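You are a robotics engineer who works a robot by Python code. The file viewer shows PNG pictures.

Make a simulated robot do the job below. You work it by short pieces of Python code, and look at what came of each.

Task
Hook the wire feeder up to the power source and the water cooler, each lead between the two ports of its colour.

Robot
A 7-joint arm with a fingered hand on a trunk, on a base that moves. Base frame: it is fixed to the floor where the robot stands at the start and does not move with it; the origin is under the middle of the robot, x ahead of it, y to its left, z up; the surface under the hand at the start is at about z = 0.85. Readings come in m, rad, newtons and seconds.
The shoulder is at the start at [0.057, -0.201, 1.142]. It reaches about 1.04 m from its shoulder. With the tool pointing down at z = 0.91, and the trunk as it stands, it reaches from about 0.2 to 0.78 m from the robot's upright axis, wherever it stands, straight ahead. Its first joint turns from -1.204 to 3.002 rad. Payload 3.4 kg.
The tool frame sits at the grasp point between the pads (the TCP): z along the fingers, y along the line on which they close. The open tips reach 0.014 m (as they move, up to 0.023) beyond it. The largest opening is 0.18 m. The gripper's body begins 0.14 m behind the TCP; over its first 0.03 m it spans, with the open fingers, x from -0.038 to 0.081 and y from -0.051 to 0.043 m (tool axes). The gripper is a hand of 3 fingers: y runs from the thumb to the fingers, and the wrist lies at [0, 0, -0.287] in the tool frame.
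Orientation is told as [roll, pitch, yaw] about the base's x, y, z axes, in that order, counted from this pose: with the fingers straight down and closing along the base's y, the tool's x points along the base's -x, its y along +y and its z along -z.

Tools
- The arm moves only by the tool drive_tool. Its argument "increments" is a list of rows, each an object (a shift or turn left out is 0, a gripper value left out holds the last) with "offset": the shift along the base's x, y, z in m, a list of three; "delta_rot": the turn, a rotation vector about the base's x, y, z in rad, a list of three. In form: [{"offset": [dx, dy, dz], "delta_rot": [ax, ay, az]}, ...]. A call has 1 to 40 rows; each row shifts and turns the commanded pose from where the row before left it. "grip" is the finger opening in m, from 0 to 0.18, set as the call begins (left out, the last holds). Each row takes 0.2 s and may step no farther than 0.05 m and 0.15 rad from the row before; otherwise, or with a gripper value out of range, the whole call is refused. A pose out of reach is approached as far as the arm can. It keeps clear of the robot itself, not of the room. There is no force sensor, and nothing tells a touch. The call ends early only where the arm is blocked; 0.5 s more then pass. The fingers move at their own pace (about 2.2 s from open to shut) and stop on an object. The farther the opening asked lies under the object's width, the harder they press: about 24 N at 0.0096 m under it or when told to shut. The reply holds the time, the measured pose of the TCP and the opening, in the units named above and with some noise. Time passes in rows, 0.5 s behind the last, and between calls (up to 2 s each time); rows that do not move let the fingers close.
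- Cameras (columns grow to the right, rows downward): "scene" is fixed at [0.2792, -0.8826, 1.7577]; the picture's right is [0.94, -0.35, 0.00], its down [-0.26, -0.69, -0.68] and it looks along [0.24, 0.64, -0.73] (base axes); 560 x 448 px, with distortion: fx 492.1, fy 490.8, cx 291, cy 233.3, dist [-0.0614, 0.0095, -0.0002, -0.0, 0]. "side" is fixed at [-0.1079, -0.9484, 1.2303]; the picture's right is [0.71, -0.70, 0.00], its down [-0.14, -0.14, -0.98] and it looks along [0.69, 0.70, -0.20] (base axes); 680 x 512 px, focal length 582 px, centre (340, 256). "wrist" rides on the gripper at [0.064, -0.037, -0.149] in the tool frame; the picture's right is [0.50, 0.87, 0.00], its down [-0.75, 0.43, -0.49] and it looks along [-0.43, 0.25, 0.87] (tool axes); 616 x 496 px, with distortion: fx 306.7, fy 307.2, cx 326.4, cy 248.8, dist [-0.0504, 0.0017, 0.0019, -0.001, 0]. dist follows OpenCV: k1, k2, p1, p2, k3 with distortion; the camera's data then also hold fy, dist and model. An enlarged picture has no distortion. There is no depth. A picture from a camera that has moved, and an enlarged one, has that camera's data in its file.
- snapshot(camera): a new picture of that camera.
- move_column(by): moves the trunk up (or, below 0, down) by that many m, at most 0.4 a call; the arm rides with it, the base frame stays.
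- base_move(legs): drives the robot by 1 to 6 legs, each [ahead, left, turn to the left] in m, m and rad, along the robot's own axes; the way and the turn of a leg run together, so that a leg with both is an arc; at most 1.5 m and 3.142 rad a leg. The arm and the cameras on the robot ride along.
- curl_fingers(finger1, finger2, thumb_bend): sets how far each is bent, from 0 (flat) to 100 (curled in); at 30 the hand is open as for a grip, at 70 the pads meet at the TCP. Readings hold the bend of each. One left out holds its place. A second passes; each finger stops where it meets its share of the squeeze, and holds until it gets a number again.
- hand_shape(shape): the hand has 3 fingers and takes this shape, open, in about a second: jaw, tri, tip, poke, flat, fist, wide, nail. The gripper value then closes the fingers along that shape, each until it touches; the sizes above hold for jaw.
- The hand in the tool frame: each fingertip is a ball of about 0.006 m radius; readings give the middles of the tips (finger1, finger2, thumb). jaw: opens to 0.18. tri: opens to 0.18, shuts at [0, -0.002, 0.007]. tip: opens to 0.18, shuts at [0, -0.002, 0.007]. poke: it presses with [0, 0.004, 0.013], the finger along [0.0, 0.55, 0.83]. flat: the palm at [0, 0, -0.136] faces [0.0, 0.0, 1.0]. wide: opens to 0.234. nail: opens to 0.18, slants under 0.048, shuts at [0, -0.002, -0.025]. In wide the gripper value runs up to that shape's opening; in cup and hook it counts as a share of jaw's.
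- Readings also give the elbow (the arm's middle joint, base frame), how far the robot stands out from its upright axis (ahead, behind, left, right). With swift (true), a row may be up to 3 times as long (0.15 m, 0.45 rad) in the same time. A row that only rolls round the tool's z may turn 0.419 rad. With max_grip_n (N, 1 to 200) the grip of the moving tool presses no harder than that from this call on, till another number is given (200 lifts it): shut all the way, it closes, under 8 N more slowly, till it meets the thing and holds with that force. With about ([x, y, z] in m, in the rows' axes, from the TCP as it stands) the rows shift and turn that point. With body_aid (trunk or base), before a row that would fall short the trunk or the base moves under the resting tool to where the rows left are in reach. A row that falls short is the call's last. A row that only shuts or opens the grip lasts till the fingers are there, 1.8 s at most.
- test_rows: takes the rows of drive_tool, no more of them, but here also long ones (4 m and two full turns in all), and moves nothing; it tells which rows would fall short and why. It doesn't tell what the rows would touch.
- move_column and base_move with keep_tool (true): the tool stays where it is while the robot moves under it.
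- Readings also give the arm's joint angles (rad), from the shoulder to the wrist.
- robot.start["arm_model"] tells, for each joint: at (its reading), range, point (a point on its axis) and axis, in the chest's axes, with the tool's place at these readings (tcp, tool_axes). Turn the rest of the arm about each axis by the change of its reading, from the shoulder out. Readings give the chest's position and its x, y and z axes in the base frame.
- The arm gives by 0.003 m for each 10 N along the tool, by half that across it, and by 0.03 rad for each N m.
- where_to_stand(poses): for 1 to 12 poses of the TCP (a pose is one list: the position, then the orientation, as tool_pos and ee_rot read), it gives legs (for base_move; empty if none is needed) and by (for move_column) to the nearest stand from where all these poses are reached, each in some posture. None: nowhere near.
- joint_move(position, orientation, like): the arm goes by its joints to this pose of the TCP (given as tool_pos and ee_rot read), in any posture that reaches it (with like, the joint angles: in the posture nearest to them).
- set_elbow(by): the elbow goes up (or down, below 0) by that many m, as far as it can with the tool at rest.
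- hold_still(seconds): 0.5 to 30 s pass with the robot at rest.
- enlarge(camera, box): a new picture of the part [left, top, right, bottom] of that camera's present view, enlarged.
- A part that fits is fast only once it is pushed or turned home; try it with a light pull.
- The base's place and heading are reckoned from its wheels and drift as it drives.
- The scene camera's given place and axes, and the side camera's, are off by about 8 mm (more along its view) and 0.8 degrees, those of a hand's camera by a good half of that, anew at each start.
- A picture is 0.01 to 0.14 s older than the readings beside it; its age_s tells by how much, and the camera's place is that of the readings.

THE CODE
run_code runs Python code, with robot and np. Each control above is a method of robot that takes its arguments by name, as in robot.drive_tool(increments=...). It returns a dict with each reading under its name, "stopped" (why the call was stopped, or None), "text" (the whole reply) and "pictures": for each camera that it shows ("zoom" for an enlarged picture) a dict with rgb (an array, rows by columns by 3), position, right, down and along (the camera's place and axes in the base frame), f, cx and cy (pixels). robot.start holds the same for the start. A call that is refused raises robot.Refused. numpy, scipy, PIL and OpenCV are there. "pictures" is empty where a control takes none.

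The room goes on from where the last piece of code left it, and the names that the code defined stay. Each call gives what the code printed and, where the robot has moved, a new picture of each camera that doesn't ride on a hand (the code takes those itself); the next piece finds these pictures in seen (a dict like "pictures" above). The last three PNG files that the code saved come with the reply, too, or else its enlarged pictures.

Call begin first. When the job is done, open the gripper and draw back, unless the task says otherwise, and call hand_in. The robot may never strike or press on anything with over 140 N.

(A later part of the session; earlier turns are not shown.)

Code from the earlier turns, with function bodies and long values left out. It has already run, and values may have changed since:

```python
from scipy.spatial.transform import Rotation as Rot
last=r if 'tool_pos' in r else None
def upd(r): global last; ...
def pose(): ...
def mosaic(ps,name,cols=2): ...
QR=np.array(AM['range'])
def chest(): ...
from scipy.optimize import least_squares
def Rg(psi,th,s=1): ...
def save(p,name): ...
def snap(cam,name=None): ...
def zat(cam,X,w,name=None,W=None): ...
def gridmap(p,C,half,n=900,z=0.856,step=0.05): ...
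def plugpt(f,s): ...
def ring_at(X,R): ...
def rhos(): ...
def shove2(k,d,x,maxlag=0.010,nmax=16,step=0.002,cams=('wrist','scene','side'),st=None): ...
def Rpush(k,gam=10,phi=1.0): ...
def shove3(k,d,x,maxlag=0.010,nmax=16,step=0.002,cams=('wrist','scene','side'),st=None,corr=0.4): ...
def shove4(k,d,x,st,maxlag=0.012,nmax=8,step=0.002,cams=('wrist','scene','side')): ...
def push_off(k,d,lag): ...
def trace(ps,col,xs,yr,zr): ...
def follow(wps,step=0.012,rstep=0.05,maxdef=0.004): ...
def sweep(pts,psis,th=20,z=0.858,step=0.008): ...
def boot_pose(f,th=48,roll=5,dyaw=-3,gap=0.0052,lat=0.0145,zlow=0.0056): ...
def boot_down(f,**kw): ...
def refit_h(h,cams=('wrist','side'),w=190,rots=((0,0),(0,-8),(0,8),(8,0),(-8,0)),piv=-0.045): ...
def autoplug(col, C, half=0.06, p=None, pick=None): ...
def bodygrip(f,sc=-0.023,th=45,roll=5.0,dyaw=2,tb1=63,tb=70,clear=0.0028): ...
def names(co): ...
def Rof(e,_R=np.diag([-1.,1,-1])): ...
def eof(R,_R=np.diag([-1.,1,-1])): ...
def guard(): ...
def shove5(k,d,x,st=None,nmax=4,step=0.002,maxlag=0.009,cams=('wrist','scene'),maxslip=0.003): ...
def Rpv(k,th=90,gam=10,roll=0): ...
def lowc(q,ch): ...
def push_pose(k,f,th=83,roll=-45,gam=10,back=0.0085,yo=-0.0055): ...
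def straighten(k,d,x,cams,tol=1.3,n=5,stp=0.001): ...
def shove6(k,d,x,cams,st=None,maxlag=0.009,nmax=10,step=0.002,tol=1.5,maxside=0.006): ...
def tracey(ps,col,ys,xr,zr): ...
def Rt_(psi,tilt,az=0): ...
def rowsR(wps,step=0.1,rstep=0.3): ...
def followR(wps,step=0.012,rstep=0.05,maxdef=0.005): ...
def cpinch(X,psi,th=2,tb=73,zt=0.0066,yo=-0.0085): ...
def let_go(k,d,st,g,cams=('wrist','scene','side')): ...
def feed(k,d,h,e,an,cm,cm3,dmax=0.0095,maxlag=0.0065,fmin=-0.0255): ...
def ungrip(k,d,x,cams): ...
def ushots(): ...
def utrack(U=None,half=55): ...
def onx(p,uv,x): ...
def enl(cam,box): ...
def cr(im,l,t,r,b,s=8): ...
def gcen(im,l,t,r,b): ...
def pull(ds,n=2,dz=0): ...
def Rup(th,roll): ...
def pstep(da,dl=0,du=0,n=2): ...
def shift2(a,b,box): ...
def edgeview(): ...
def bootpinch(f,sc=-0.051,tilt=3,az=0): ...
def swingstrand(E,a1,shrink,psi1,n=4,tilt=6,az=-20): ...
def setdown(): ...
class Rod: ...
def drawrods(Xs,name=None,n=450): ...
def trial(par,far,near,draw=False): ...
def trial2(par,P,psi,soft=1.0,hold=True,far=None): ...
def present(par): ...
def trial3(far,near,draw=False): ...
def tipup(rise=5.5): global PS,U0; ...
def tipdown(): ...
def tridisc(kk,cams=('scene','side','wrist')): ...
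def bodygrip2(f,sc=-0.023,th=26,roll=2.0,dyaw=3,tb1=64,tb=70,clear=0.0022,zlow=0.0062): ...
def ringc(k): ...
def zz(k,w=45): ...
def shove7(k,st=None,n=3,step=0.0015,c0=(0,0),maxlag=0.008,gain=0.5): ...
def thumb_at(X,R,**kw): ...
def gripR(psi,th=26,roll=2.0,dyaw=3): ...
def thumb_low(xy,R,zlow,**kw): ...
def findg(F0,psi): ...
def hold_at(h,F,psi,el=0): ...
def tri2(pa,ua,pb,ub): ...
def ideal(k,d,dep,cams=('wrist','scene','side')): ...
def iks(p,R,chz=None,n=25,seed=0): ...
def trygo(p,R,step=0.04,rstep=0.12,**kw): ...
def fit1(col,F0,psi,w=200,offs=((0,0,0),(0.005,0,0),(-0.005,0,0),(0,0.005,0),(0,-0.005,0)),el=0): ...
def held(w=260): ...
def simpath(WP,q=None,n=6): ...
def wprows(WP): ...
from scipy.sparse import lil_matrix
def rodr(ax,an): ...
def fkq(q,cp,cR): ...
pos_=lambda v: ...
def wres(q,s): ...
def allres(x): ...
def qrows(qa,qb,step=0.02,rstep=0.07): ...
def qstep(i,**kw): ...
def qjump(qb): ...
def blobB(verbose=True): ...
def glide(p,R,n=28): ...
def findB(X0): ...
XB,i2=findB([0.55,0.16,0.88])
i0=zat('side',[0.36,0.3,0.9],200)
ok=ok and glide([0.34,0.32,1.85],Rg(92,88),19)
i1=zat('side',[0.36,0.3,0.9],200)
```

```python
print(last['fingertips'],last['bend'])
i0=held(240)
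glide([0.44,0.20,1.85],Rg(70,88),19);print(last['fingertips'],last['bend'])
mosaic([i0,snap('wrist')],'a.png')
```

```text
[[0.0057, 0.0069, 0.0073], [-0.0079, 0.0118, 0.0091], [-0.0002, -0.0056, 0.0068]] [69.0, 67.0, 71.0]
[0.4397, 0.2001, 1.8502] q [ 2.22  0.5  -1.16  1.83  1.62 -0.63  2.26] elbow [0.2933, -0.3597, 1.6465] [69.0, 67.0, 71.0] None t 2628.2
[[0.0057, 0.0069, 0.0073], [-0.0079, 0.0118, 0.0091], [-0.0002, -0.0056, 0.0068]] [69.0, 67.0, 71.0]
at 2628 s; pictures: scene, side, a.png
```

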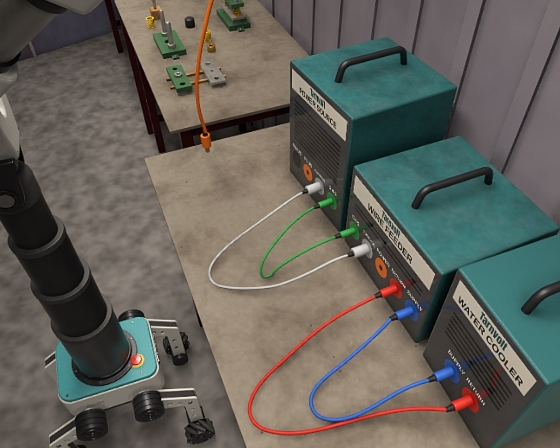

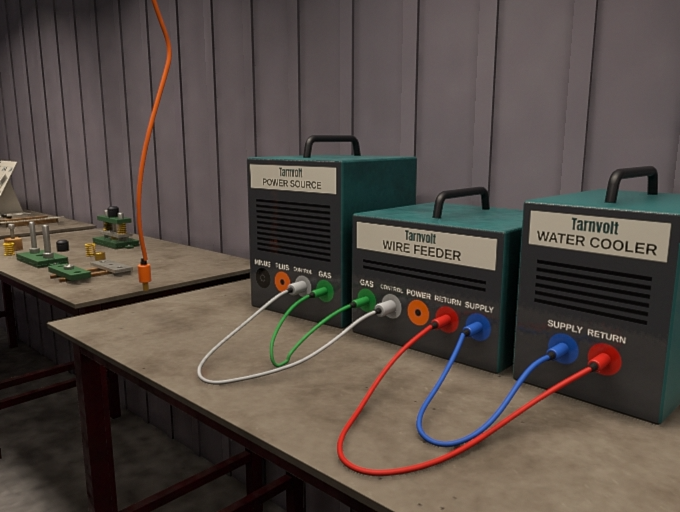

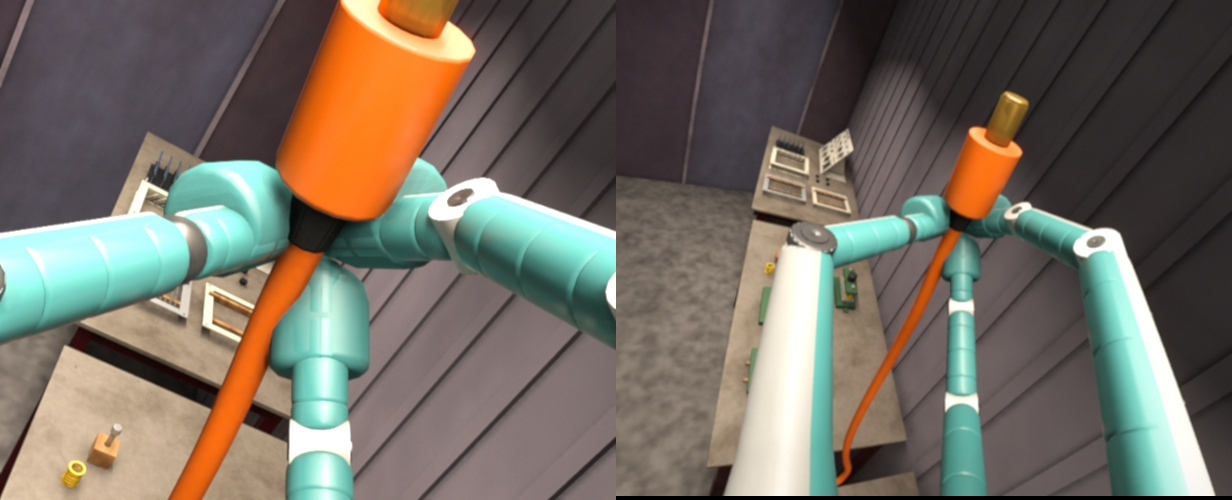

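```python
upd(robot.move_column(by=-0.10,keep_tool=True));print(last['tool_pos'],last['chest position'],last['stopped'],last['joint angles'])
cpH,cRH=chest();qs_=np.array(last['joint angles'])
Bb=np.array([0.43,0.17,0.865]);SPEC=[dict(p=(0.44,0.235,1.80),dirn=(0,0,1),tol=20)]
for ph_,R__,tg_ in ((6,0.885,4),(15,0.875,9),(26,0.865,15),(38,0.855,22),(50,0.85,30),(62,0.85,40),(73,0.855,55),(82,0.865,72)):
    SPEC.append(dict(p=Bb+R__*np.array([0,-np.sin(np.radians(ph_)),np.cos(np.radians(ph_))]),dirn=(0.15*ph_/80,-np.sin(np.radians(tg_)),np.cos(np.radians(tg_))),tol=28))
SPEC.append(dict(p=(0.43,-0.71,0.90),R=Rg(-58,10)))
def wres(q,s):
    p_,R_,pts=fkq(q,cpH,cRH);o=[]
    o+=list(3*np.maximum(0,q-(QR[:,1]-0.22)))+list(3*np.maximum(0,(QR[:,0]+0.22)-q))
    o+=list(10*(p_-np.array(s['p'])))
    if 'R' in s: o+=list(3*Rot.from_matrix(R_@s['R'].T).as_rotvec())
    else:
        dn=np.array(s['dirn'],float);dn/=np.linalg.norm(dn);v_=R_.T@dn
        o+=[4*pos_(np.arccos(np.clip(v_[0],-1,1))-np.radians(s['tol'])),1.5*v_[1],3*pos_(v_[2]-0.1)]
        o[-1]=3*pos_(v_[2]-0.12)
    for X_ in (pts[3],(pts[3]+pts[5])/2,pts[5]):
        ab=Bb-p_;t_=np.clip((X_-p_)@ab/(ab@ab),0,1);o.append(10*pos_(0.2-np.linalg.norm(X_-p_-t_*ab)))
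    for X_ in (p_,pts[5],pts[3]):
        o+=[10*pos_(0.22-np.linalg.norm(X_-[0.279,-0.883,1.758])),10*pos_(0.24-np.hypot(X_[0],X_[1]))]
    o.append(10*pos_(1.05-pts[3][2]));o.append(10*pos_(1.02-pts[5][2]))
    return np.array(o)
N_=len(SPEC);m_=len(wres(qs_,SPEC[0]))
S_=lil_matrix((N_*(m_+7),N_*7))
for i in range(N_):
    S_[i*(m_+7):(i+1)*(m_+7),i*7:(i+1)*7]=1
    if i: S_[i*(m_+7)+m_:(i+1)*(m_+7),(i-1)*7:i*7]=1
sols=[]
for qa_,qb_ in (([1.6,1.2,-0.5,1.9,1.5,-1.0,2.0],[0.6,1.6,-0.7,1.5,1.4,-1.0,2.7]),([1.6,0.8,0.0,1.9,0.8,-0.9,1.8],[0.3,1.3,-0.2,1.5,0.9,-1.3,2.6])):
    key_t=[-1,4,N_-1];key_q=np.array([qs_,qa_,qb_])
    x0_=np.array([[np.interp(i,key_t,key_q[:,j]) for j in range(7)] for i in range(N_)]).ravel()
    s_=least_squares(allres,x0_,jac_sparsity=S_,max_nfev=80);sols.append(s_);print(round(s_.cost,3))
s_=min(sols,key=lambda s:s.cost);QP=s_.x.reshape(N_,7)
for q_,sp in zip(QP,SPEC):
    p_,R_,pts=fkq(q_,cpH,cRH);print(q_.round(2),p_.round(3),'x',R_[:,0].round(2),'z',R_[:,2].round(2),'elbow',pts[3].round(2),(R_.T@sp['dirn']).round(2) if 'dirn' in sp else '')
```

```text
[0.4406, 0.1994, 1.8508] [0.0068, -0.0035, 1.3243] None [2.342, 0.353, -1.052, 1.471, 1.831, -0.815, 2.021]
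0.085
0.163
[ 2.32  0.34 -1.11  1.55  1.8  -0.79  2.08] [0.439 0.233 1.799] x [0.04 0.1  0.99] z [ 0.34  0.93 -0.11] elbow [ 0.29 -0.3   1.59] [ 0.99 -0.   -0.11]
[ 2.32  0.7  -1.09  1.83  1.9  -0.96  2.16] [0.43  0.078 1.746] x [0.14 0.16 0.98] z [ 0.46  0.86 -0.21] elbow [ 0.24 -0.43  1.55] [ 0.97 -0.   -0.26]
[ 2.32  0.99 -1.08  2.    1.93 -1.05  2.24] [ 0.43  -0.057  1.71 ] x [0.22 0.09 0.97] z [ 0.6   0.77 -0.21] elbow [ 0.18 -0.51  1.49] [ 0.95  0.   -0.31]
[ 2.31  1.33 -1.08  2.15  1.95 -1.16  2.32] [ 0.43  -0.209  1.643] x [ 0.33 -0.05  0.94] z [ 0.76  0.61 -0.24] elbow [ 0.1  -0.57  1.41] [ 0.94  0.   -0.35]
[ 2.25  1.66 -1.12  2.25  1.9  -1.27  2.37] [ 0.431 -0.356  1.539] x [ 0.44 -0.24  0.86] z [ 0.86  0.39 -0.33] elbow [ 0.01 -0.59  1.33] [ 0.92  0.   -0.39]
[ 2.13  1.89 -1.24  2.26  1.78 -1.31  2.42] [ 0.431 -0.481  1.411] x [ 0.52 -0.46  0.72] z [ 0.85  0.19 -0.5 ] elbow [-0.06 -0.58  1.28] [ 0.9  -0.   -0.44]
[ 1.97  2.   -1.43  2.17  1.64 -1.25  2.5 ] [ 0.431 -0.581  1.265] x [ 0.52 -0.69  0.5 ] z [ 0.73  0.06 -0.68] elbow [-0.1  -0.57  1.28] [ 0.89 -0.   -0.47]
[ 1.82  1.91 -1.63  1.93  1.62 -1.19  2.64] [ 0.43  -0.648  1.115] x [ 0.43 -0.88  0.2 ] z [ 0.53  0.07 -0.84] elbow [-0.07 -0.58  1.3 ] [ 0.89 -0.   -0.47]
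[ 1.69  1.75 -1.82  1.7   1.61 -1.08  2.78] [ 0.43  -0.687  0.986] x [ 0.27 -0.96  0.05] z [ 0.35  0.05 -0.94] elbow [-0.02 -0.59  1.31] [ 0.97  0.01 -0.29]
[ 1.56  1.53 -1.95  1.58  1.4  -1.09  2.7 ] [ 0.429 -0.709  0.901] x [ 0.52 -0.84  0.17] z [ 0.09 -0.15 -0.98] elbow [ 0.07 -0.59  1.31]
at 2632 s; pictures: scene, side
```

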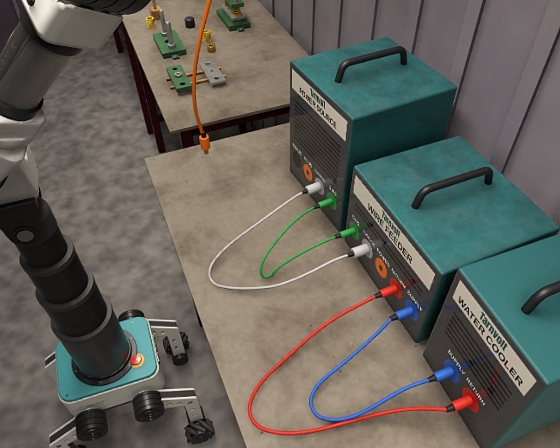

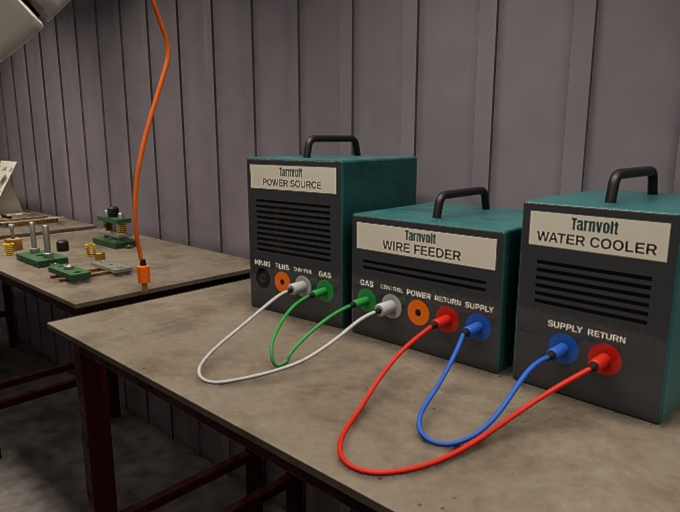

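```python
p0_,R0_,_=fkq(QP[0],cpH,cRH);p1_,R1_,_=fkq(QP[1],cpH,cRH)
glide(p0_+[0.005,0,0.005],R0_,9);upd(robot.hold_still(seconds=3));XB,i0=findB([0.44,0.23,0.9])
glide(p0_+[0.005,0,-0.0135],R0_,6);XB,i0=findB([0.44,0.23,0.9])
glide([0.44,0.15,1.776],R0_,8);XB,i1=findB([0.44,0.21,0.88])
glide(p1_+[0.005,0,0],R1_,8);XB,i2=findB([0.44,0.19,0.88])
mosaic([i0[0],i1[0]]+i2,'a.png')
```

```text
[0.4439, 0.2342, 1.8021] q [ 2.32  0.33 -1.09  1.53  1.79 -0.81  2.08] elbow [0.2874, -0.2975, 1.5856] [69.0, 67.0, 71.0] None t 2636.7
B body [0.418 0.257 0.911] h 0.061
[0.4429, 0.2328, 1.7859] q [ 2.3   0.35 -1.11  1.6   1.75 -0.78  2.12] elbow [0.2944, -0.3104, 1.5786] [69.0, 67.0, 71.0] None t 2641.9
B body [0.422 0.268 0.899] h 0.048
[0.4409, 0.1512, 1.7776] q [ 2.25  0.52 -1.03  1.69  1.88 -0.86  2.02] elbow [0.283, -0.3647, 1.5529] [69.0, 67.0, 71.0] None t 2644.5
B body [0.445 0.509 0.728] h -0.122
[0.4347, 0.0774, 1.7447] q [ 2.31  0.68 -1.07  1.82  1.88 -0.98  2.17] elbow [0.2501, -0.4204, 1.5469] [69.0, 67.0, 71.0] None t 2647.0
B body [0.46  0.681 0.608] h -0.243
at 2647 s; pictures: scene, side, a.png
```

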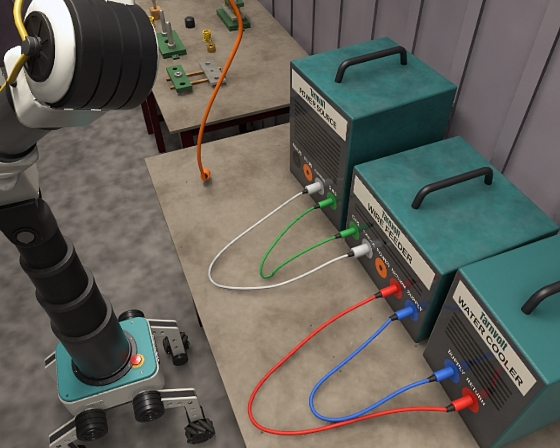

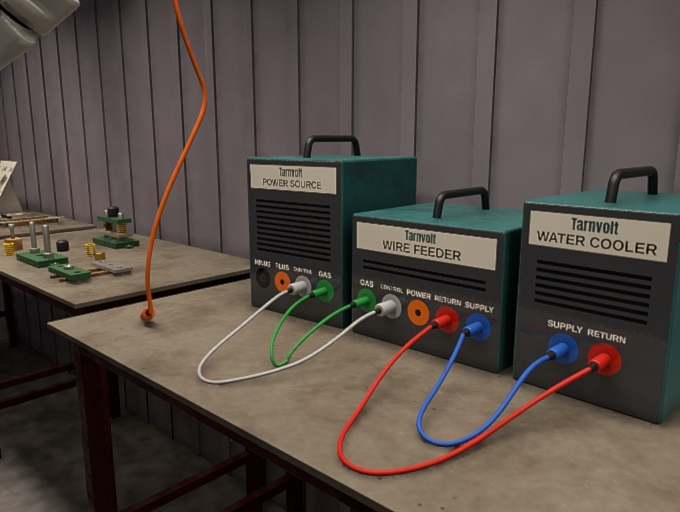

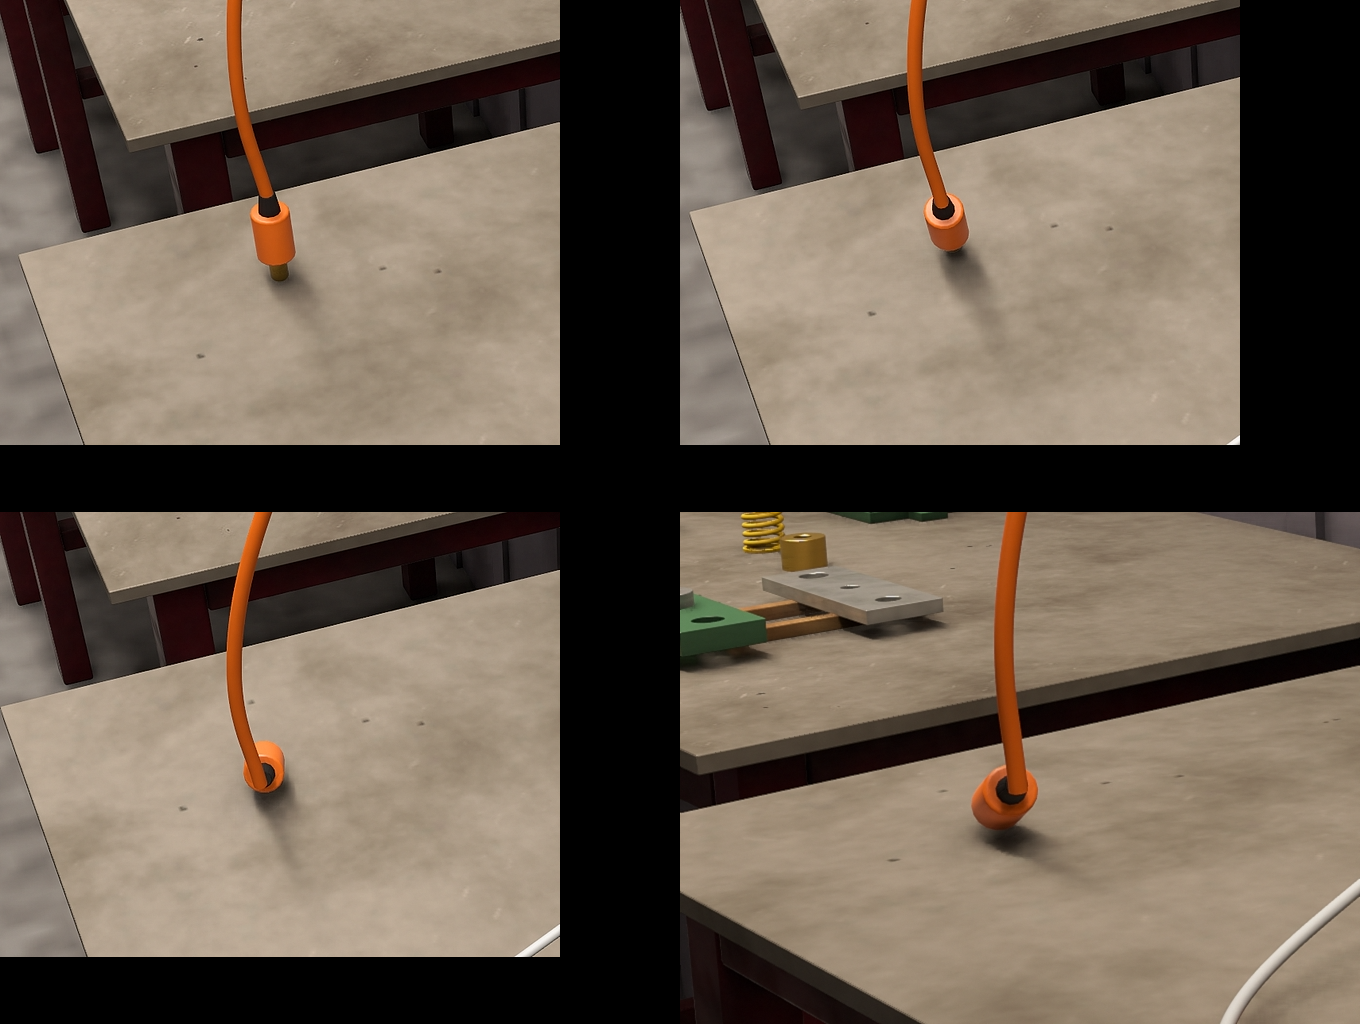

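```python
import inspect
S=snap('scene','s.png');D=snap('side','d.png')
Z=zat('side',[0.42,0.15,0.9],220,'z.png')
```

```text
at 2648 s; pictures: s.png, d.png, z.png
```

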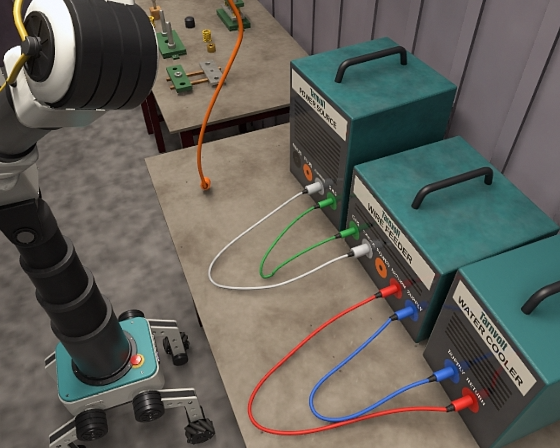

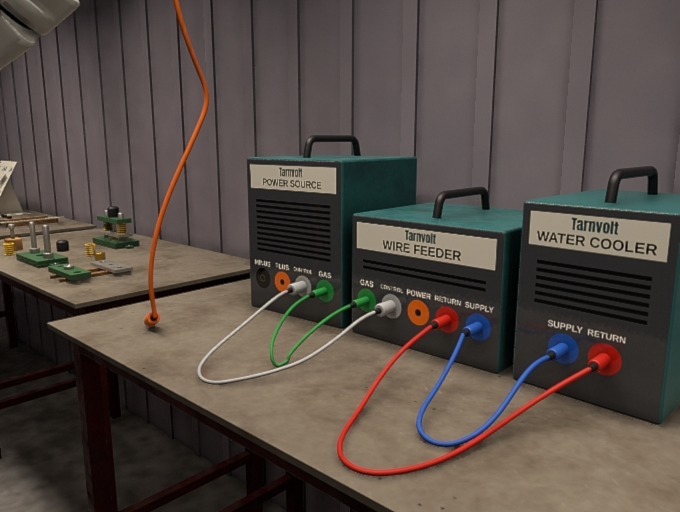

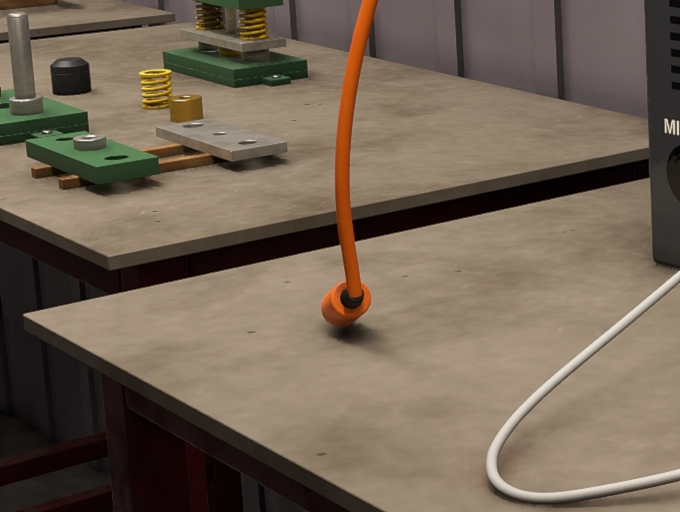

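```python
qjump(QP[2])
Z=zat('side',[0.42,0.15,0.9],220,'z.png')
```

```text
jump dev 0.005 dt 3.9 [0.4269, -0.0603, 1.707] dq [ 0.03  0.   -0.02 -0.    0.02  0.01 -0.  ] [0.1794, -0.506, 1.4989] [69.0, 67.0, 71.0] None
at 2651 s; pictures: scene, side, z.png
```

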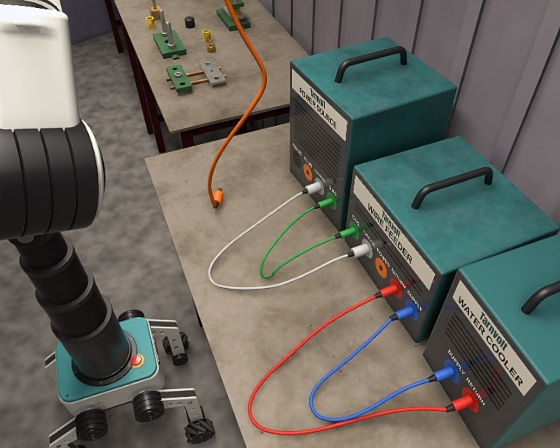

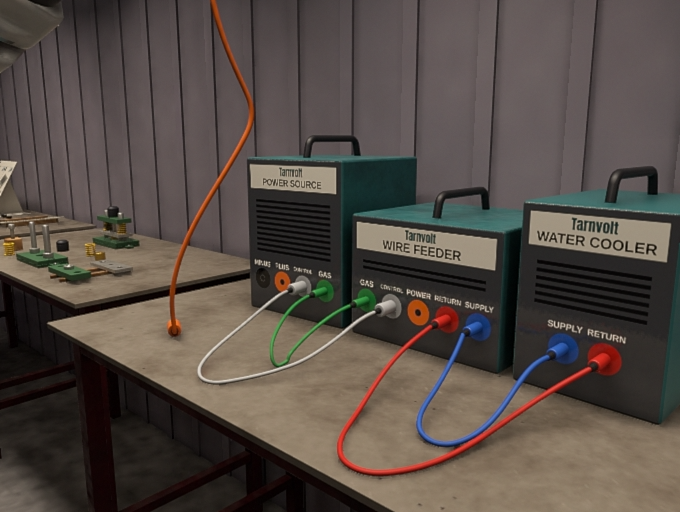

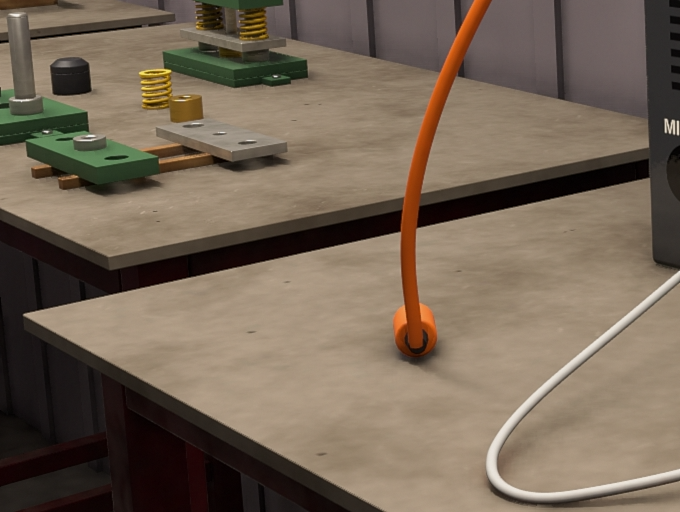

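```python
qjump(QP[3])
Z=zat('side',[0.42,0.12,0.9],220,'z.png')
```

```text
jump dev 0.006 dt 3.5 [0.4298, -0.2152, 1.6392] dq [-0.01 -0.    0.02  0.    0.   -0.01  0.01] [0.1006, -0.5702, 1.4103] [69.0, 67.0, 71.0] None
at 2654 s; pictures: scene, side, z.png
```

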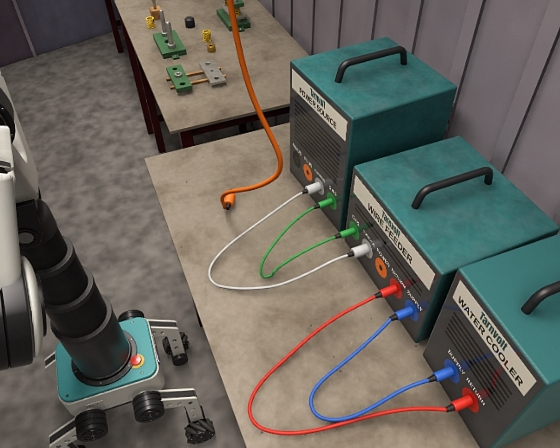

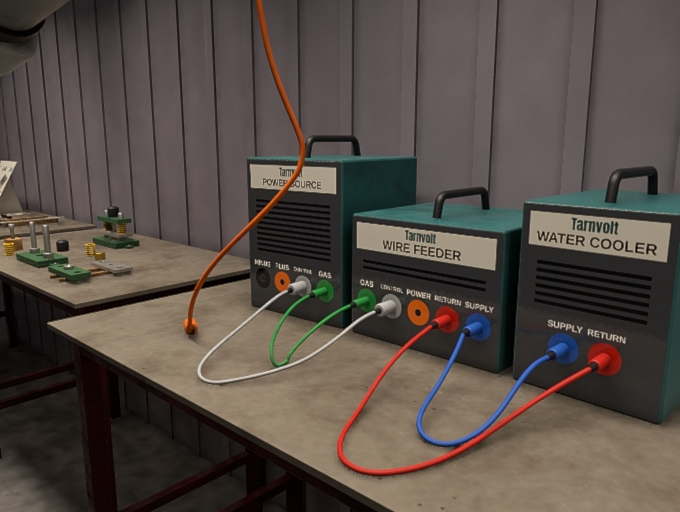

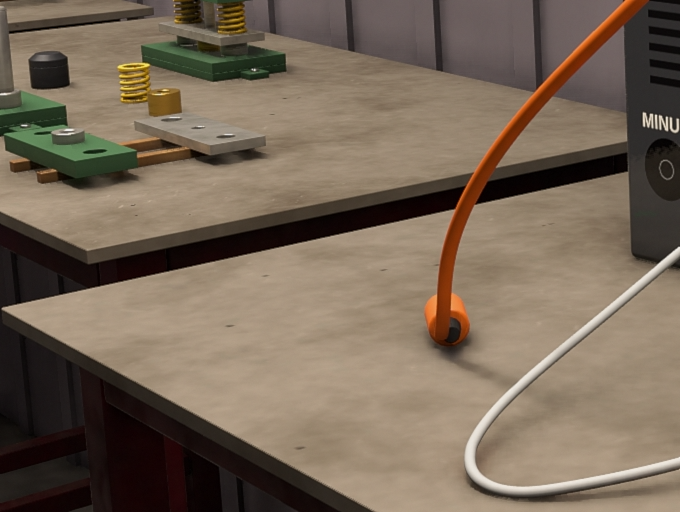

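```python
qjump(QP[4])
Z=zat('side',[0.42,0.12,0.9],220,'z.png')
```

```text
jump dev 0.008 dt 4.3 [0.4277, -0.3624, 1.5342] dq [-0.07  0.01  0.07  0.    0.01  0.   -0.01] [0.0069, -0.588, 1.3304] [69.0, 67.0, 71.0] None
at 2659 s; pictures: scene, side, z.png
```

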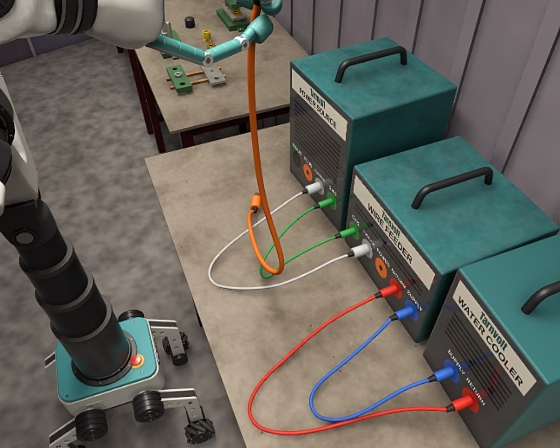

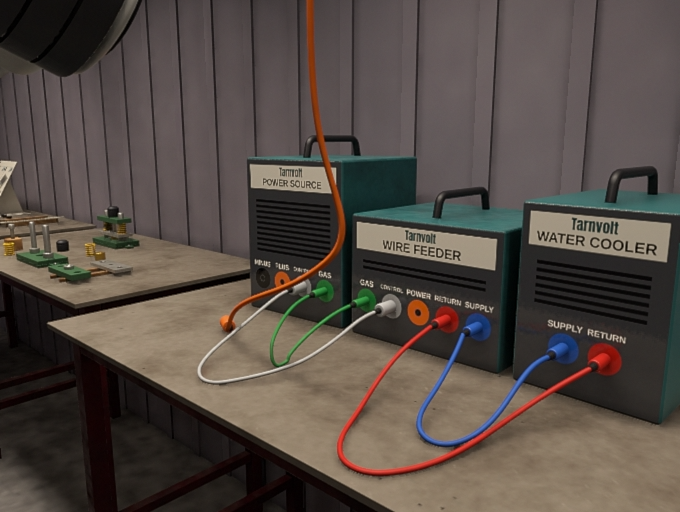

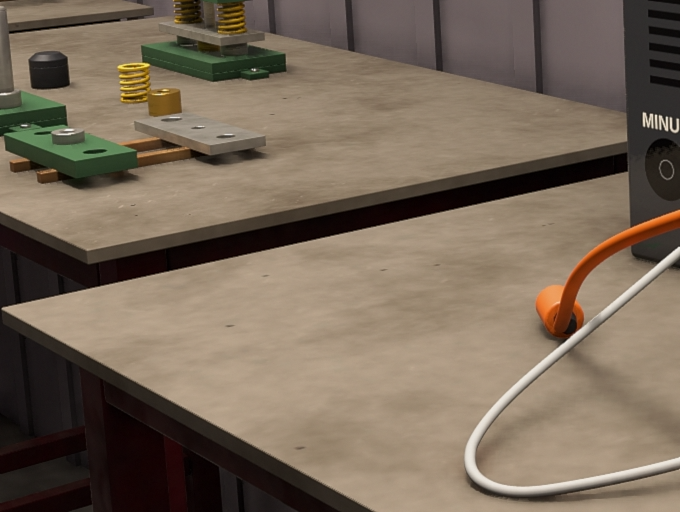

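```python
qjump(QP[5])
Z=zat('side',[0.47,0.0,0.9],220,'z.png')
```

```text
jump dev 0.008 dt 4.9 [0.4279, -0.4861, 1.4068] dq [-0.27  0.09  0.14  0.05  0.03  0.15 -0.03] [-0.1058, -0.5668, 1.3236] [69.0, 67.0, 71.0] None
at 2664 s; pictures: scene, side, z.png
```

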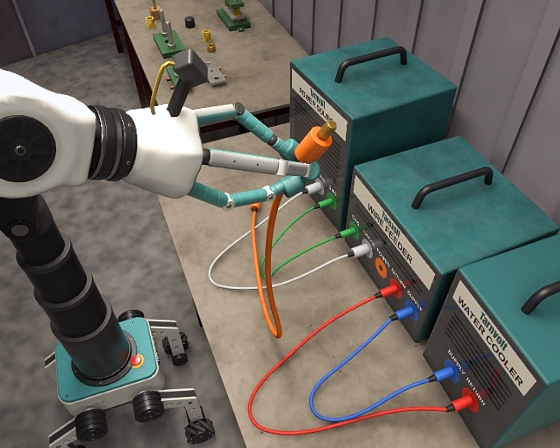

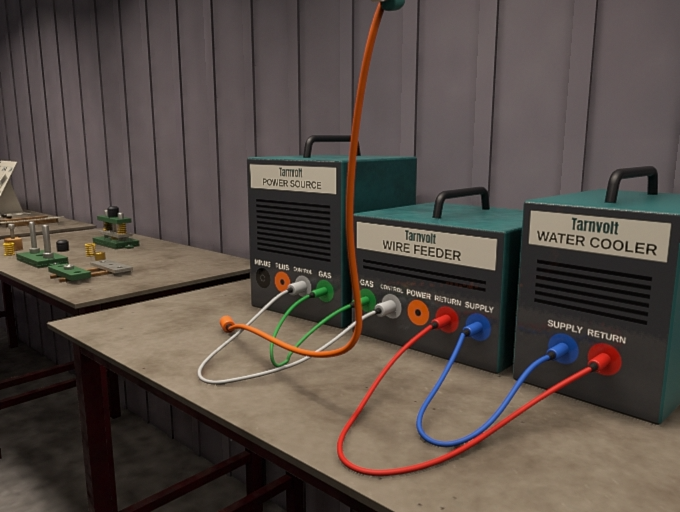

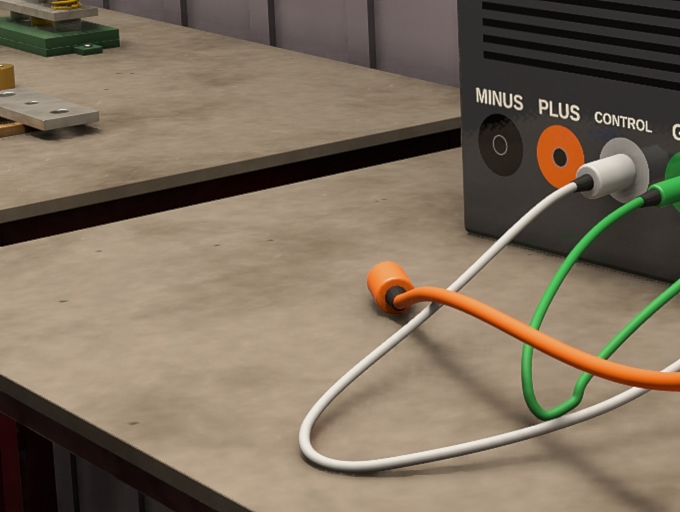

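```python
qjump(QP[6])
Z=zat('side',[0.47,0.0,0.9],220,'z.png')
```

```text
jump dev 0.007 dt 1.3 [0.4242, -0.5846, 1.2864] dq [-0.14  0.02  0.12  0.01  0.04  0.04  0.01] [-0.1107, -0.5641, 1.3128] [69.0, 67.0, 69.0] None
at 2665 s; pictures: scene, side, z.png
```

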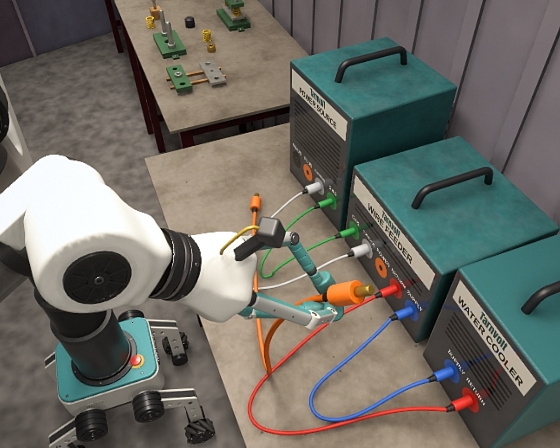

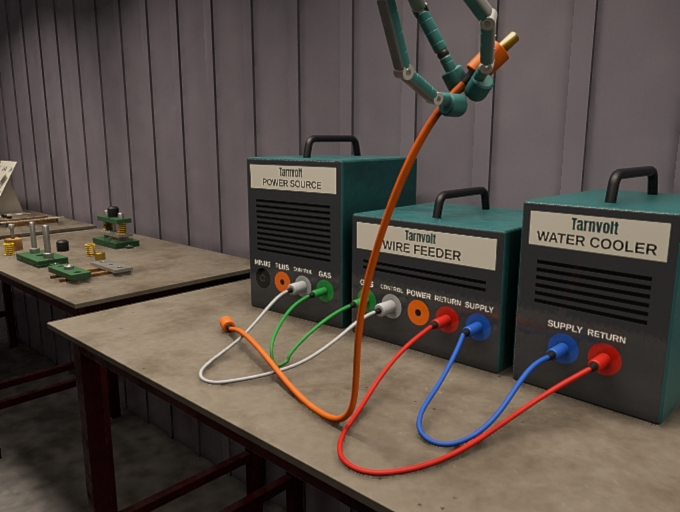

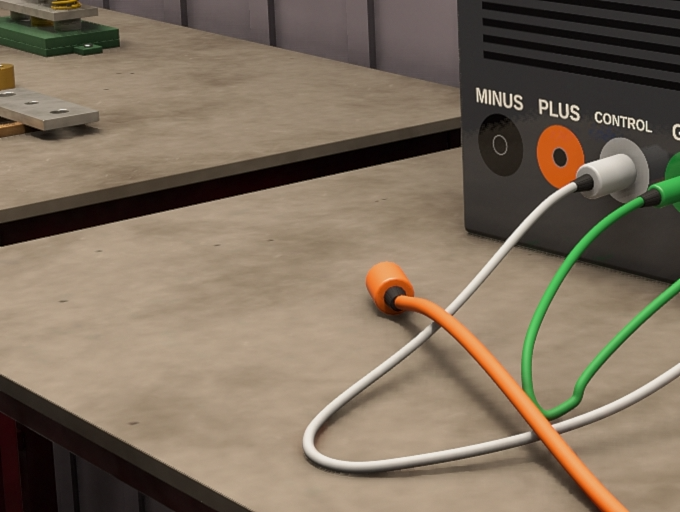

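```python
r=upd(robot.hold_still(seconds=0.5));print(last['tool_pos'],last['bend'])
qjump(QP[7])
r=upd(robot.hold_still(seconds=0.5));print(last['tool_pos'],last['bend'])
Z=held(300);save(Z,'z.png')
```

```text
[0.4253, -0.5848, 1.2836] [69.0, 67.0, 69.0]
jump dev 0.008 dt 2.0 [0.4267, -0.6542, 1.1285] dq [-0.13  0.01  0.1   0.01  0.04  0.04 -0.01] [-0.0821, -0.5738, 1.326] [68.0, 67.0, 69.0] None
[0.4265, -0.6541, 1.1287] [68.0, 67.0, 69.0]
at 2668 s; pictures: scene, side, z.png
```

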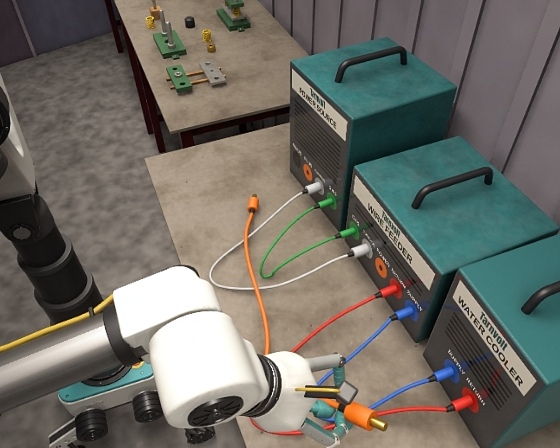

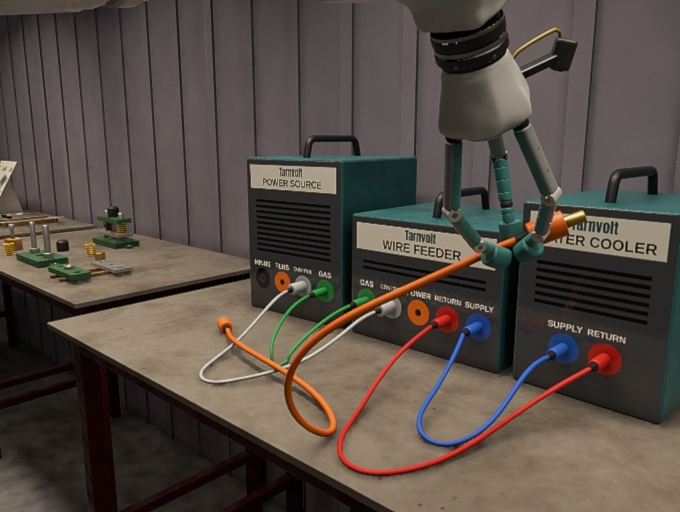

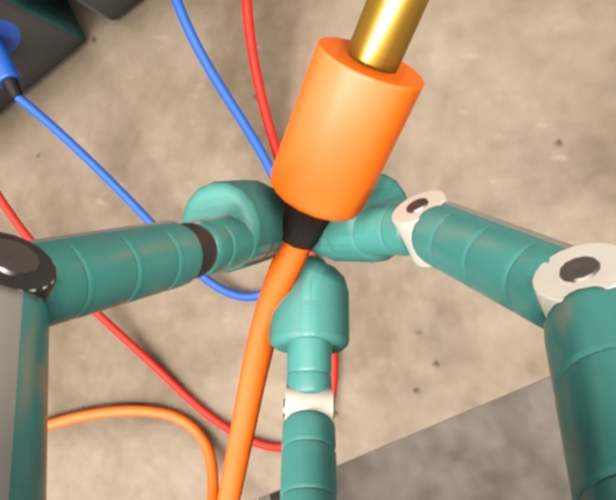

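```python
W=snap('wrist','w.png');D=snap('side','d.png')
p,R=pose();print(p,R.round(2),last['joint angles'])
```

```text
[ 0.4265 -0.6541  1.1287] [[ 0.43 -0.73  0.54]
 [-0.88 -0.47  0.07]
 [ 0.2  -0.5  -0.84]] [1.682, 1.927, -1.527, 1.943, 1.656, -1.148, 2.634]
at 2668 s; pictures: w.png, d.png
```

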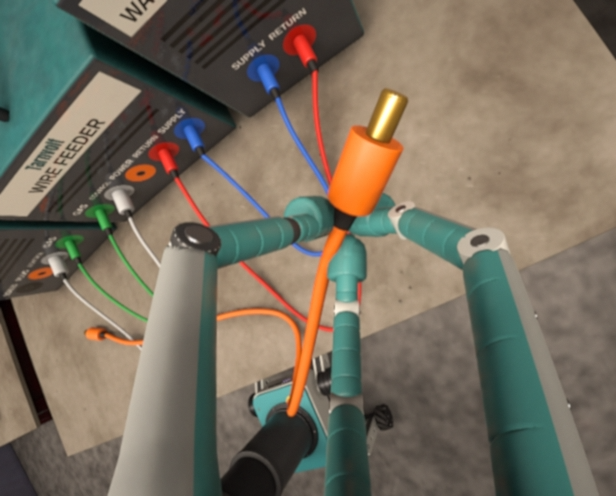

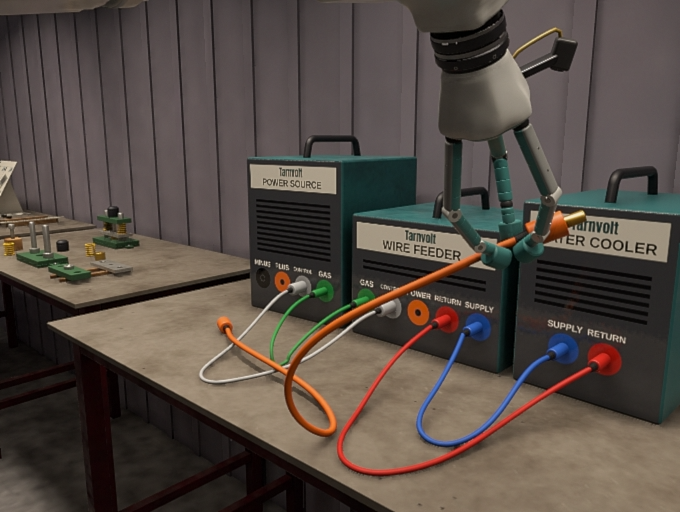

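```python
p,R=pose()
glide([0.47,-0.76,1.08],Rot.from_rotvec([0,0,np.radians(-5)]).as_matrix()@R,n=16)
W=snap('wrist','w.png')
```

```text
[0.4694, -0.7568, 1.0813] q [ 1.67  1.75 -1.62  1.54  1.7  -1.06  2.47] elbow [-0.0133, -0.5871, 1.3244] [69.0, 67.0, 69.0] None t 2672.6
at 2673 s; pictures: scene, side, w.png
```

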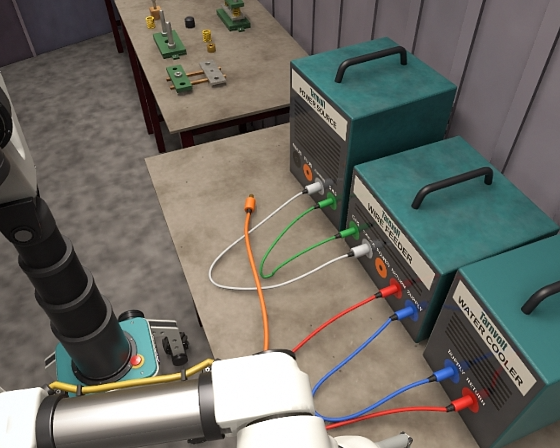

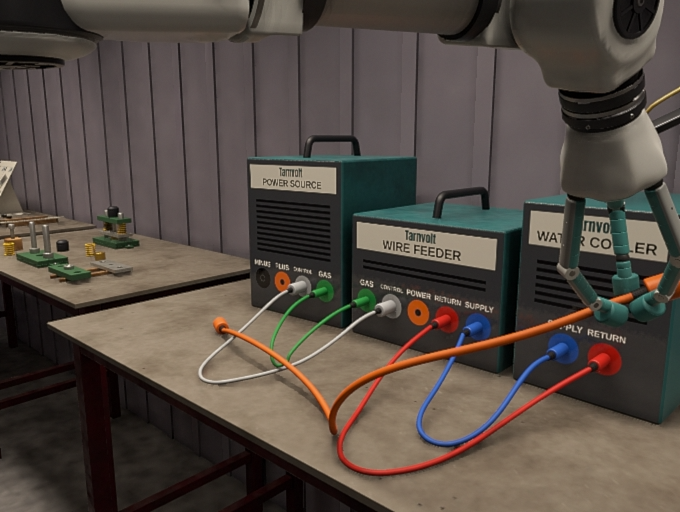

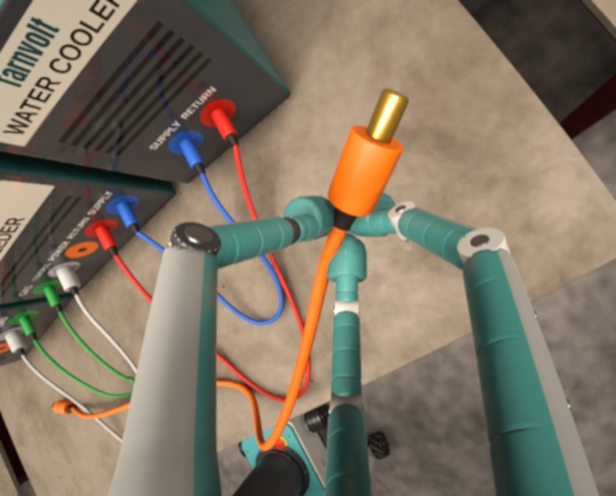

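```python
p,R=pose()
glide([0.50,-0.80,0.97],Rg(-66,12),n=18)
W=snap('wrist','w.png')
```

```text
[0.502, -0.8003, 0.971] q [ 1.51  1.31 -1.7   1.09  1.47 -1.25  2.54] elbow [0.1501, -0.5651, 1.3071] [69.0, 67.0, 69.0] None t 2676.8
at 2677 s; pictures: scene, side, w.png
```

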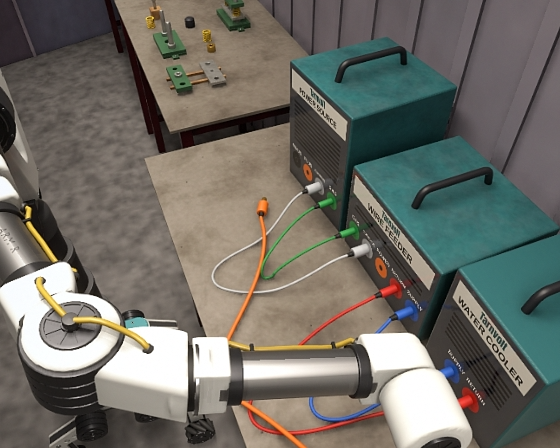

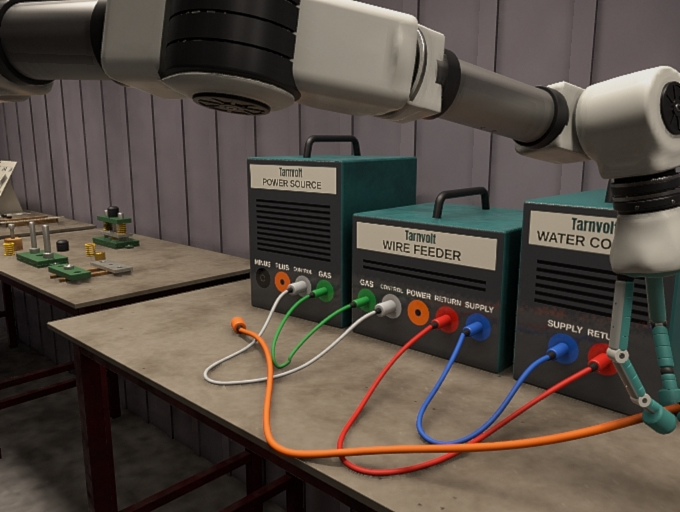

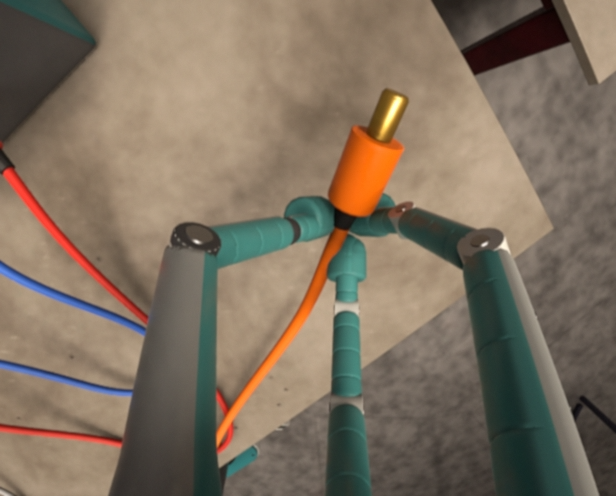

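```python
glide([0.535,-0.785,0.91],Rg(-60,8),n=14)
W=snap('wrist');S=snap('scene');D=snap('side')
save(gridmap(D,[0.45,-0.38],0.45,n=900,z=0.858),'g.png');save(W,'w.png')
```

```text
[0.5337, -0.7852, 0.9085] q [ 1.36  1.08 -1.66  0.73  1.61 -1.2   2.28] elbow [0.2249, -0.5248, 1.278] [69.0, 67.0, 69.0] None t 2680.9
at 2681 s; pictures: scene, side, g.png, w.png
```

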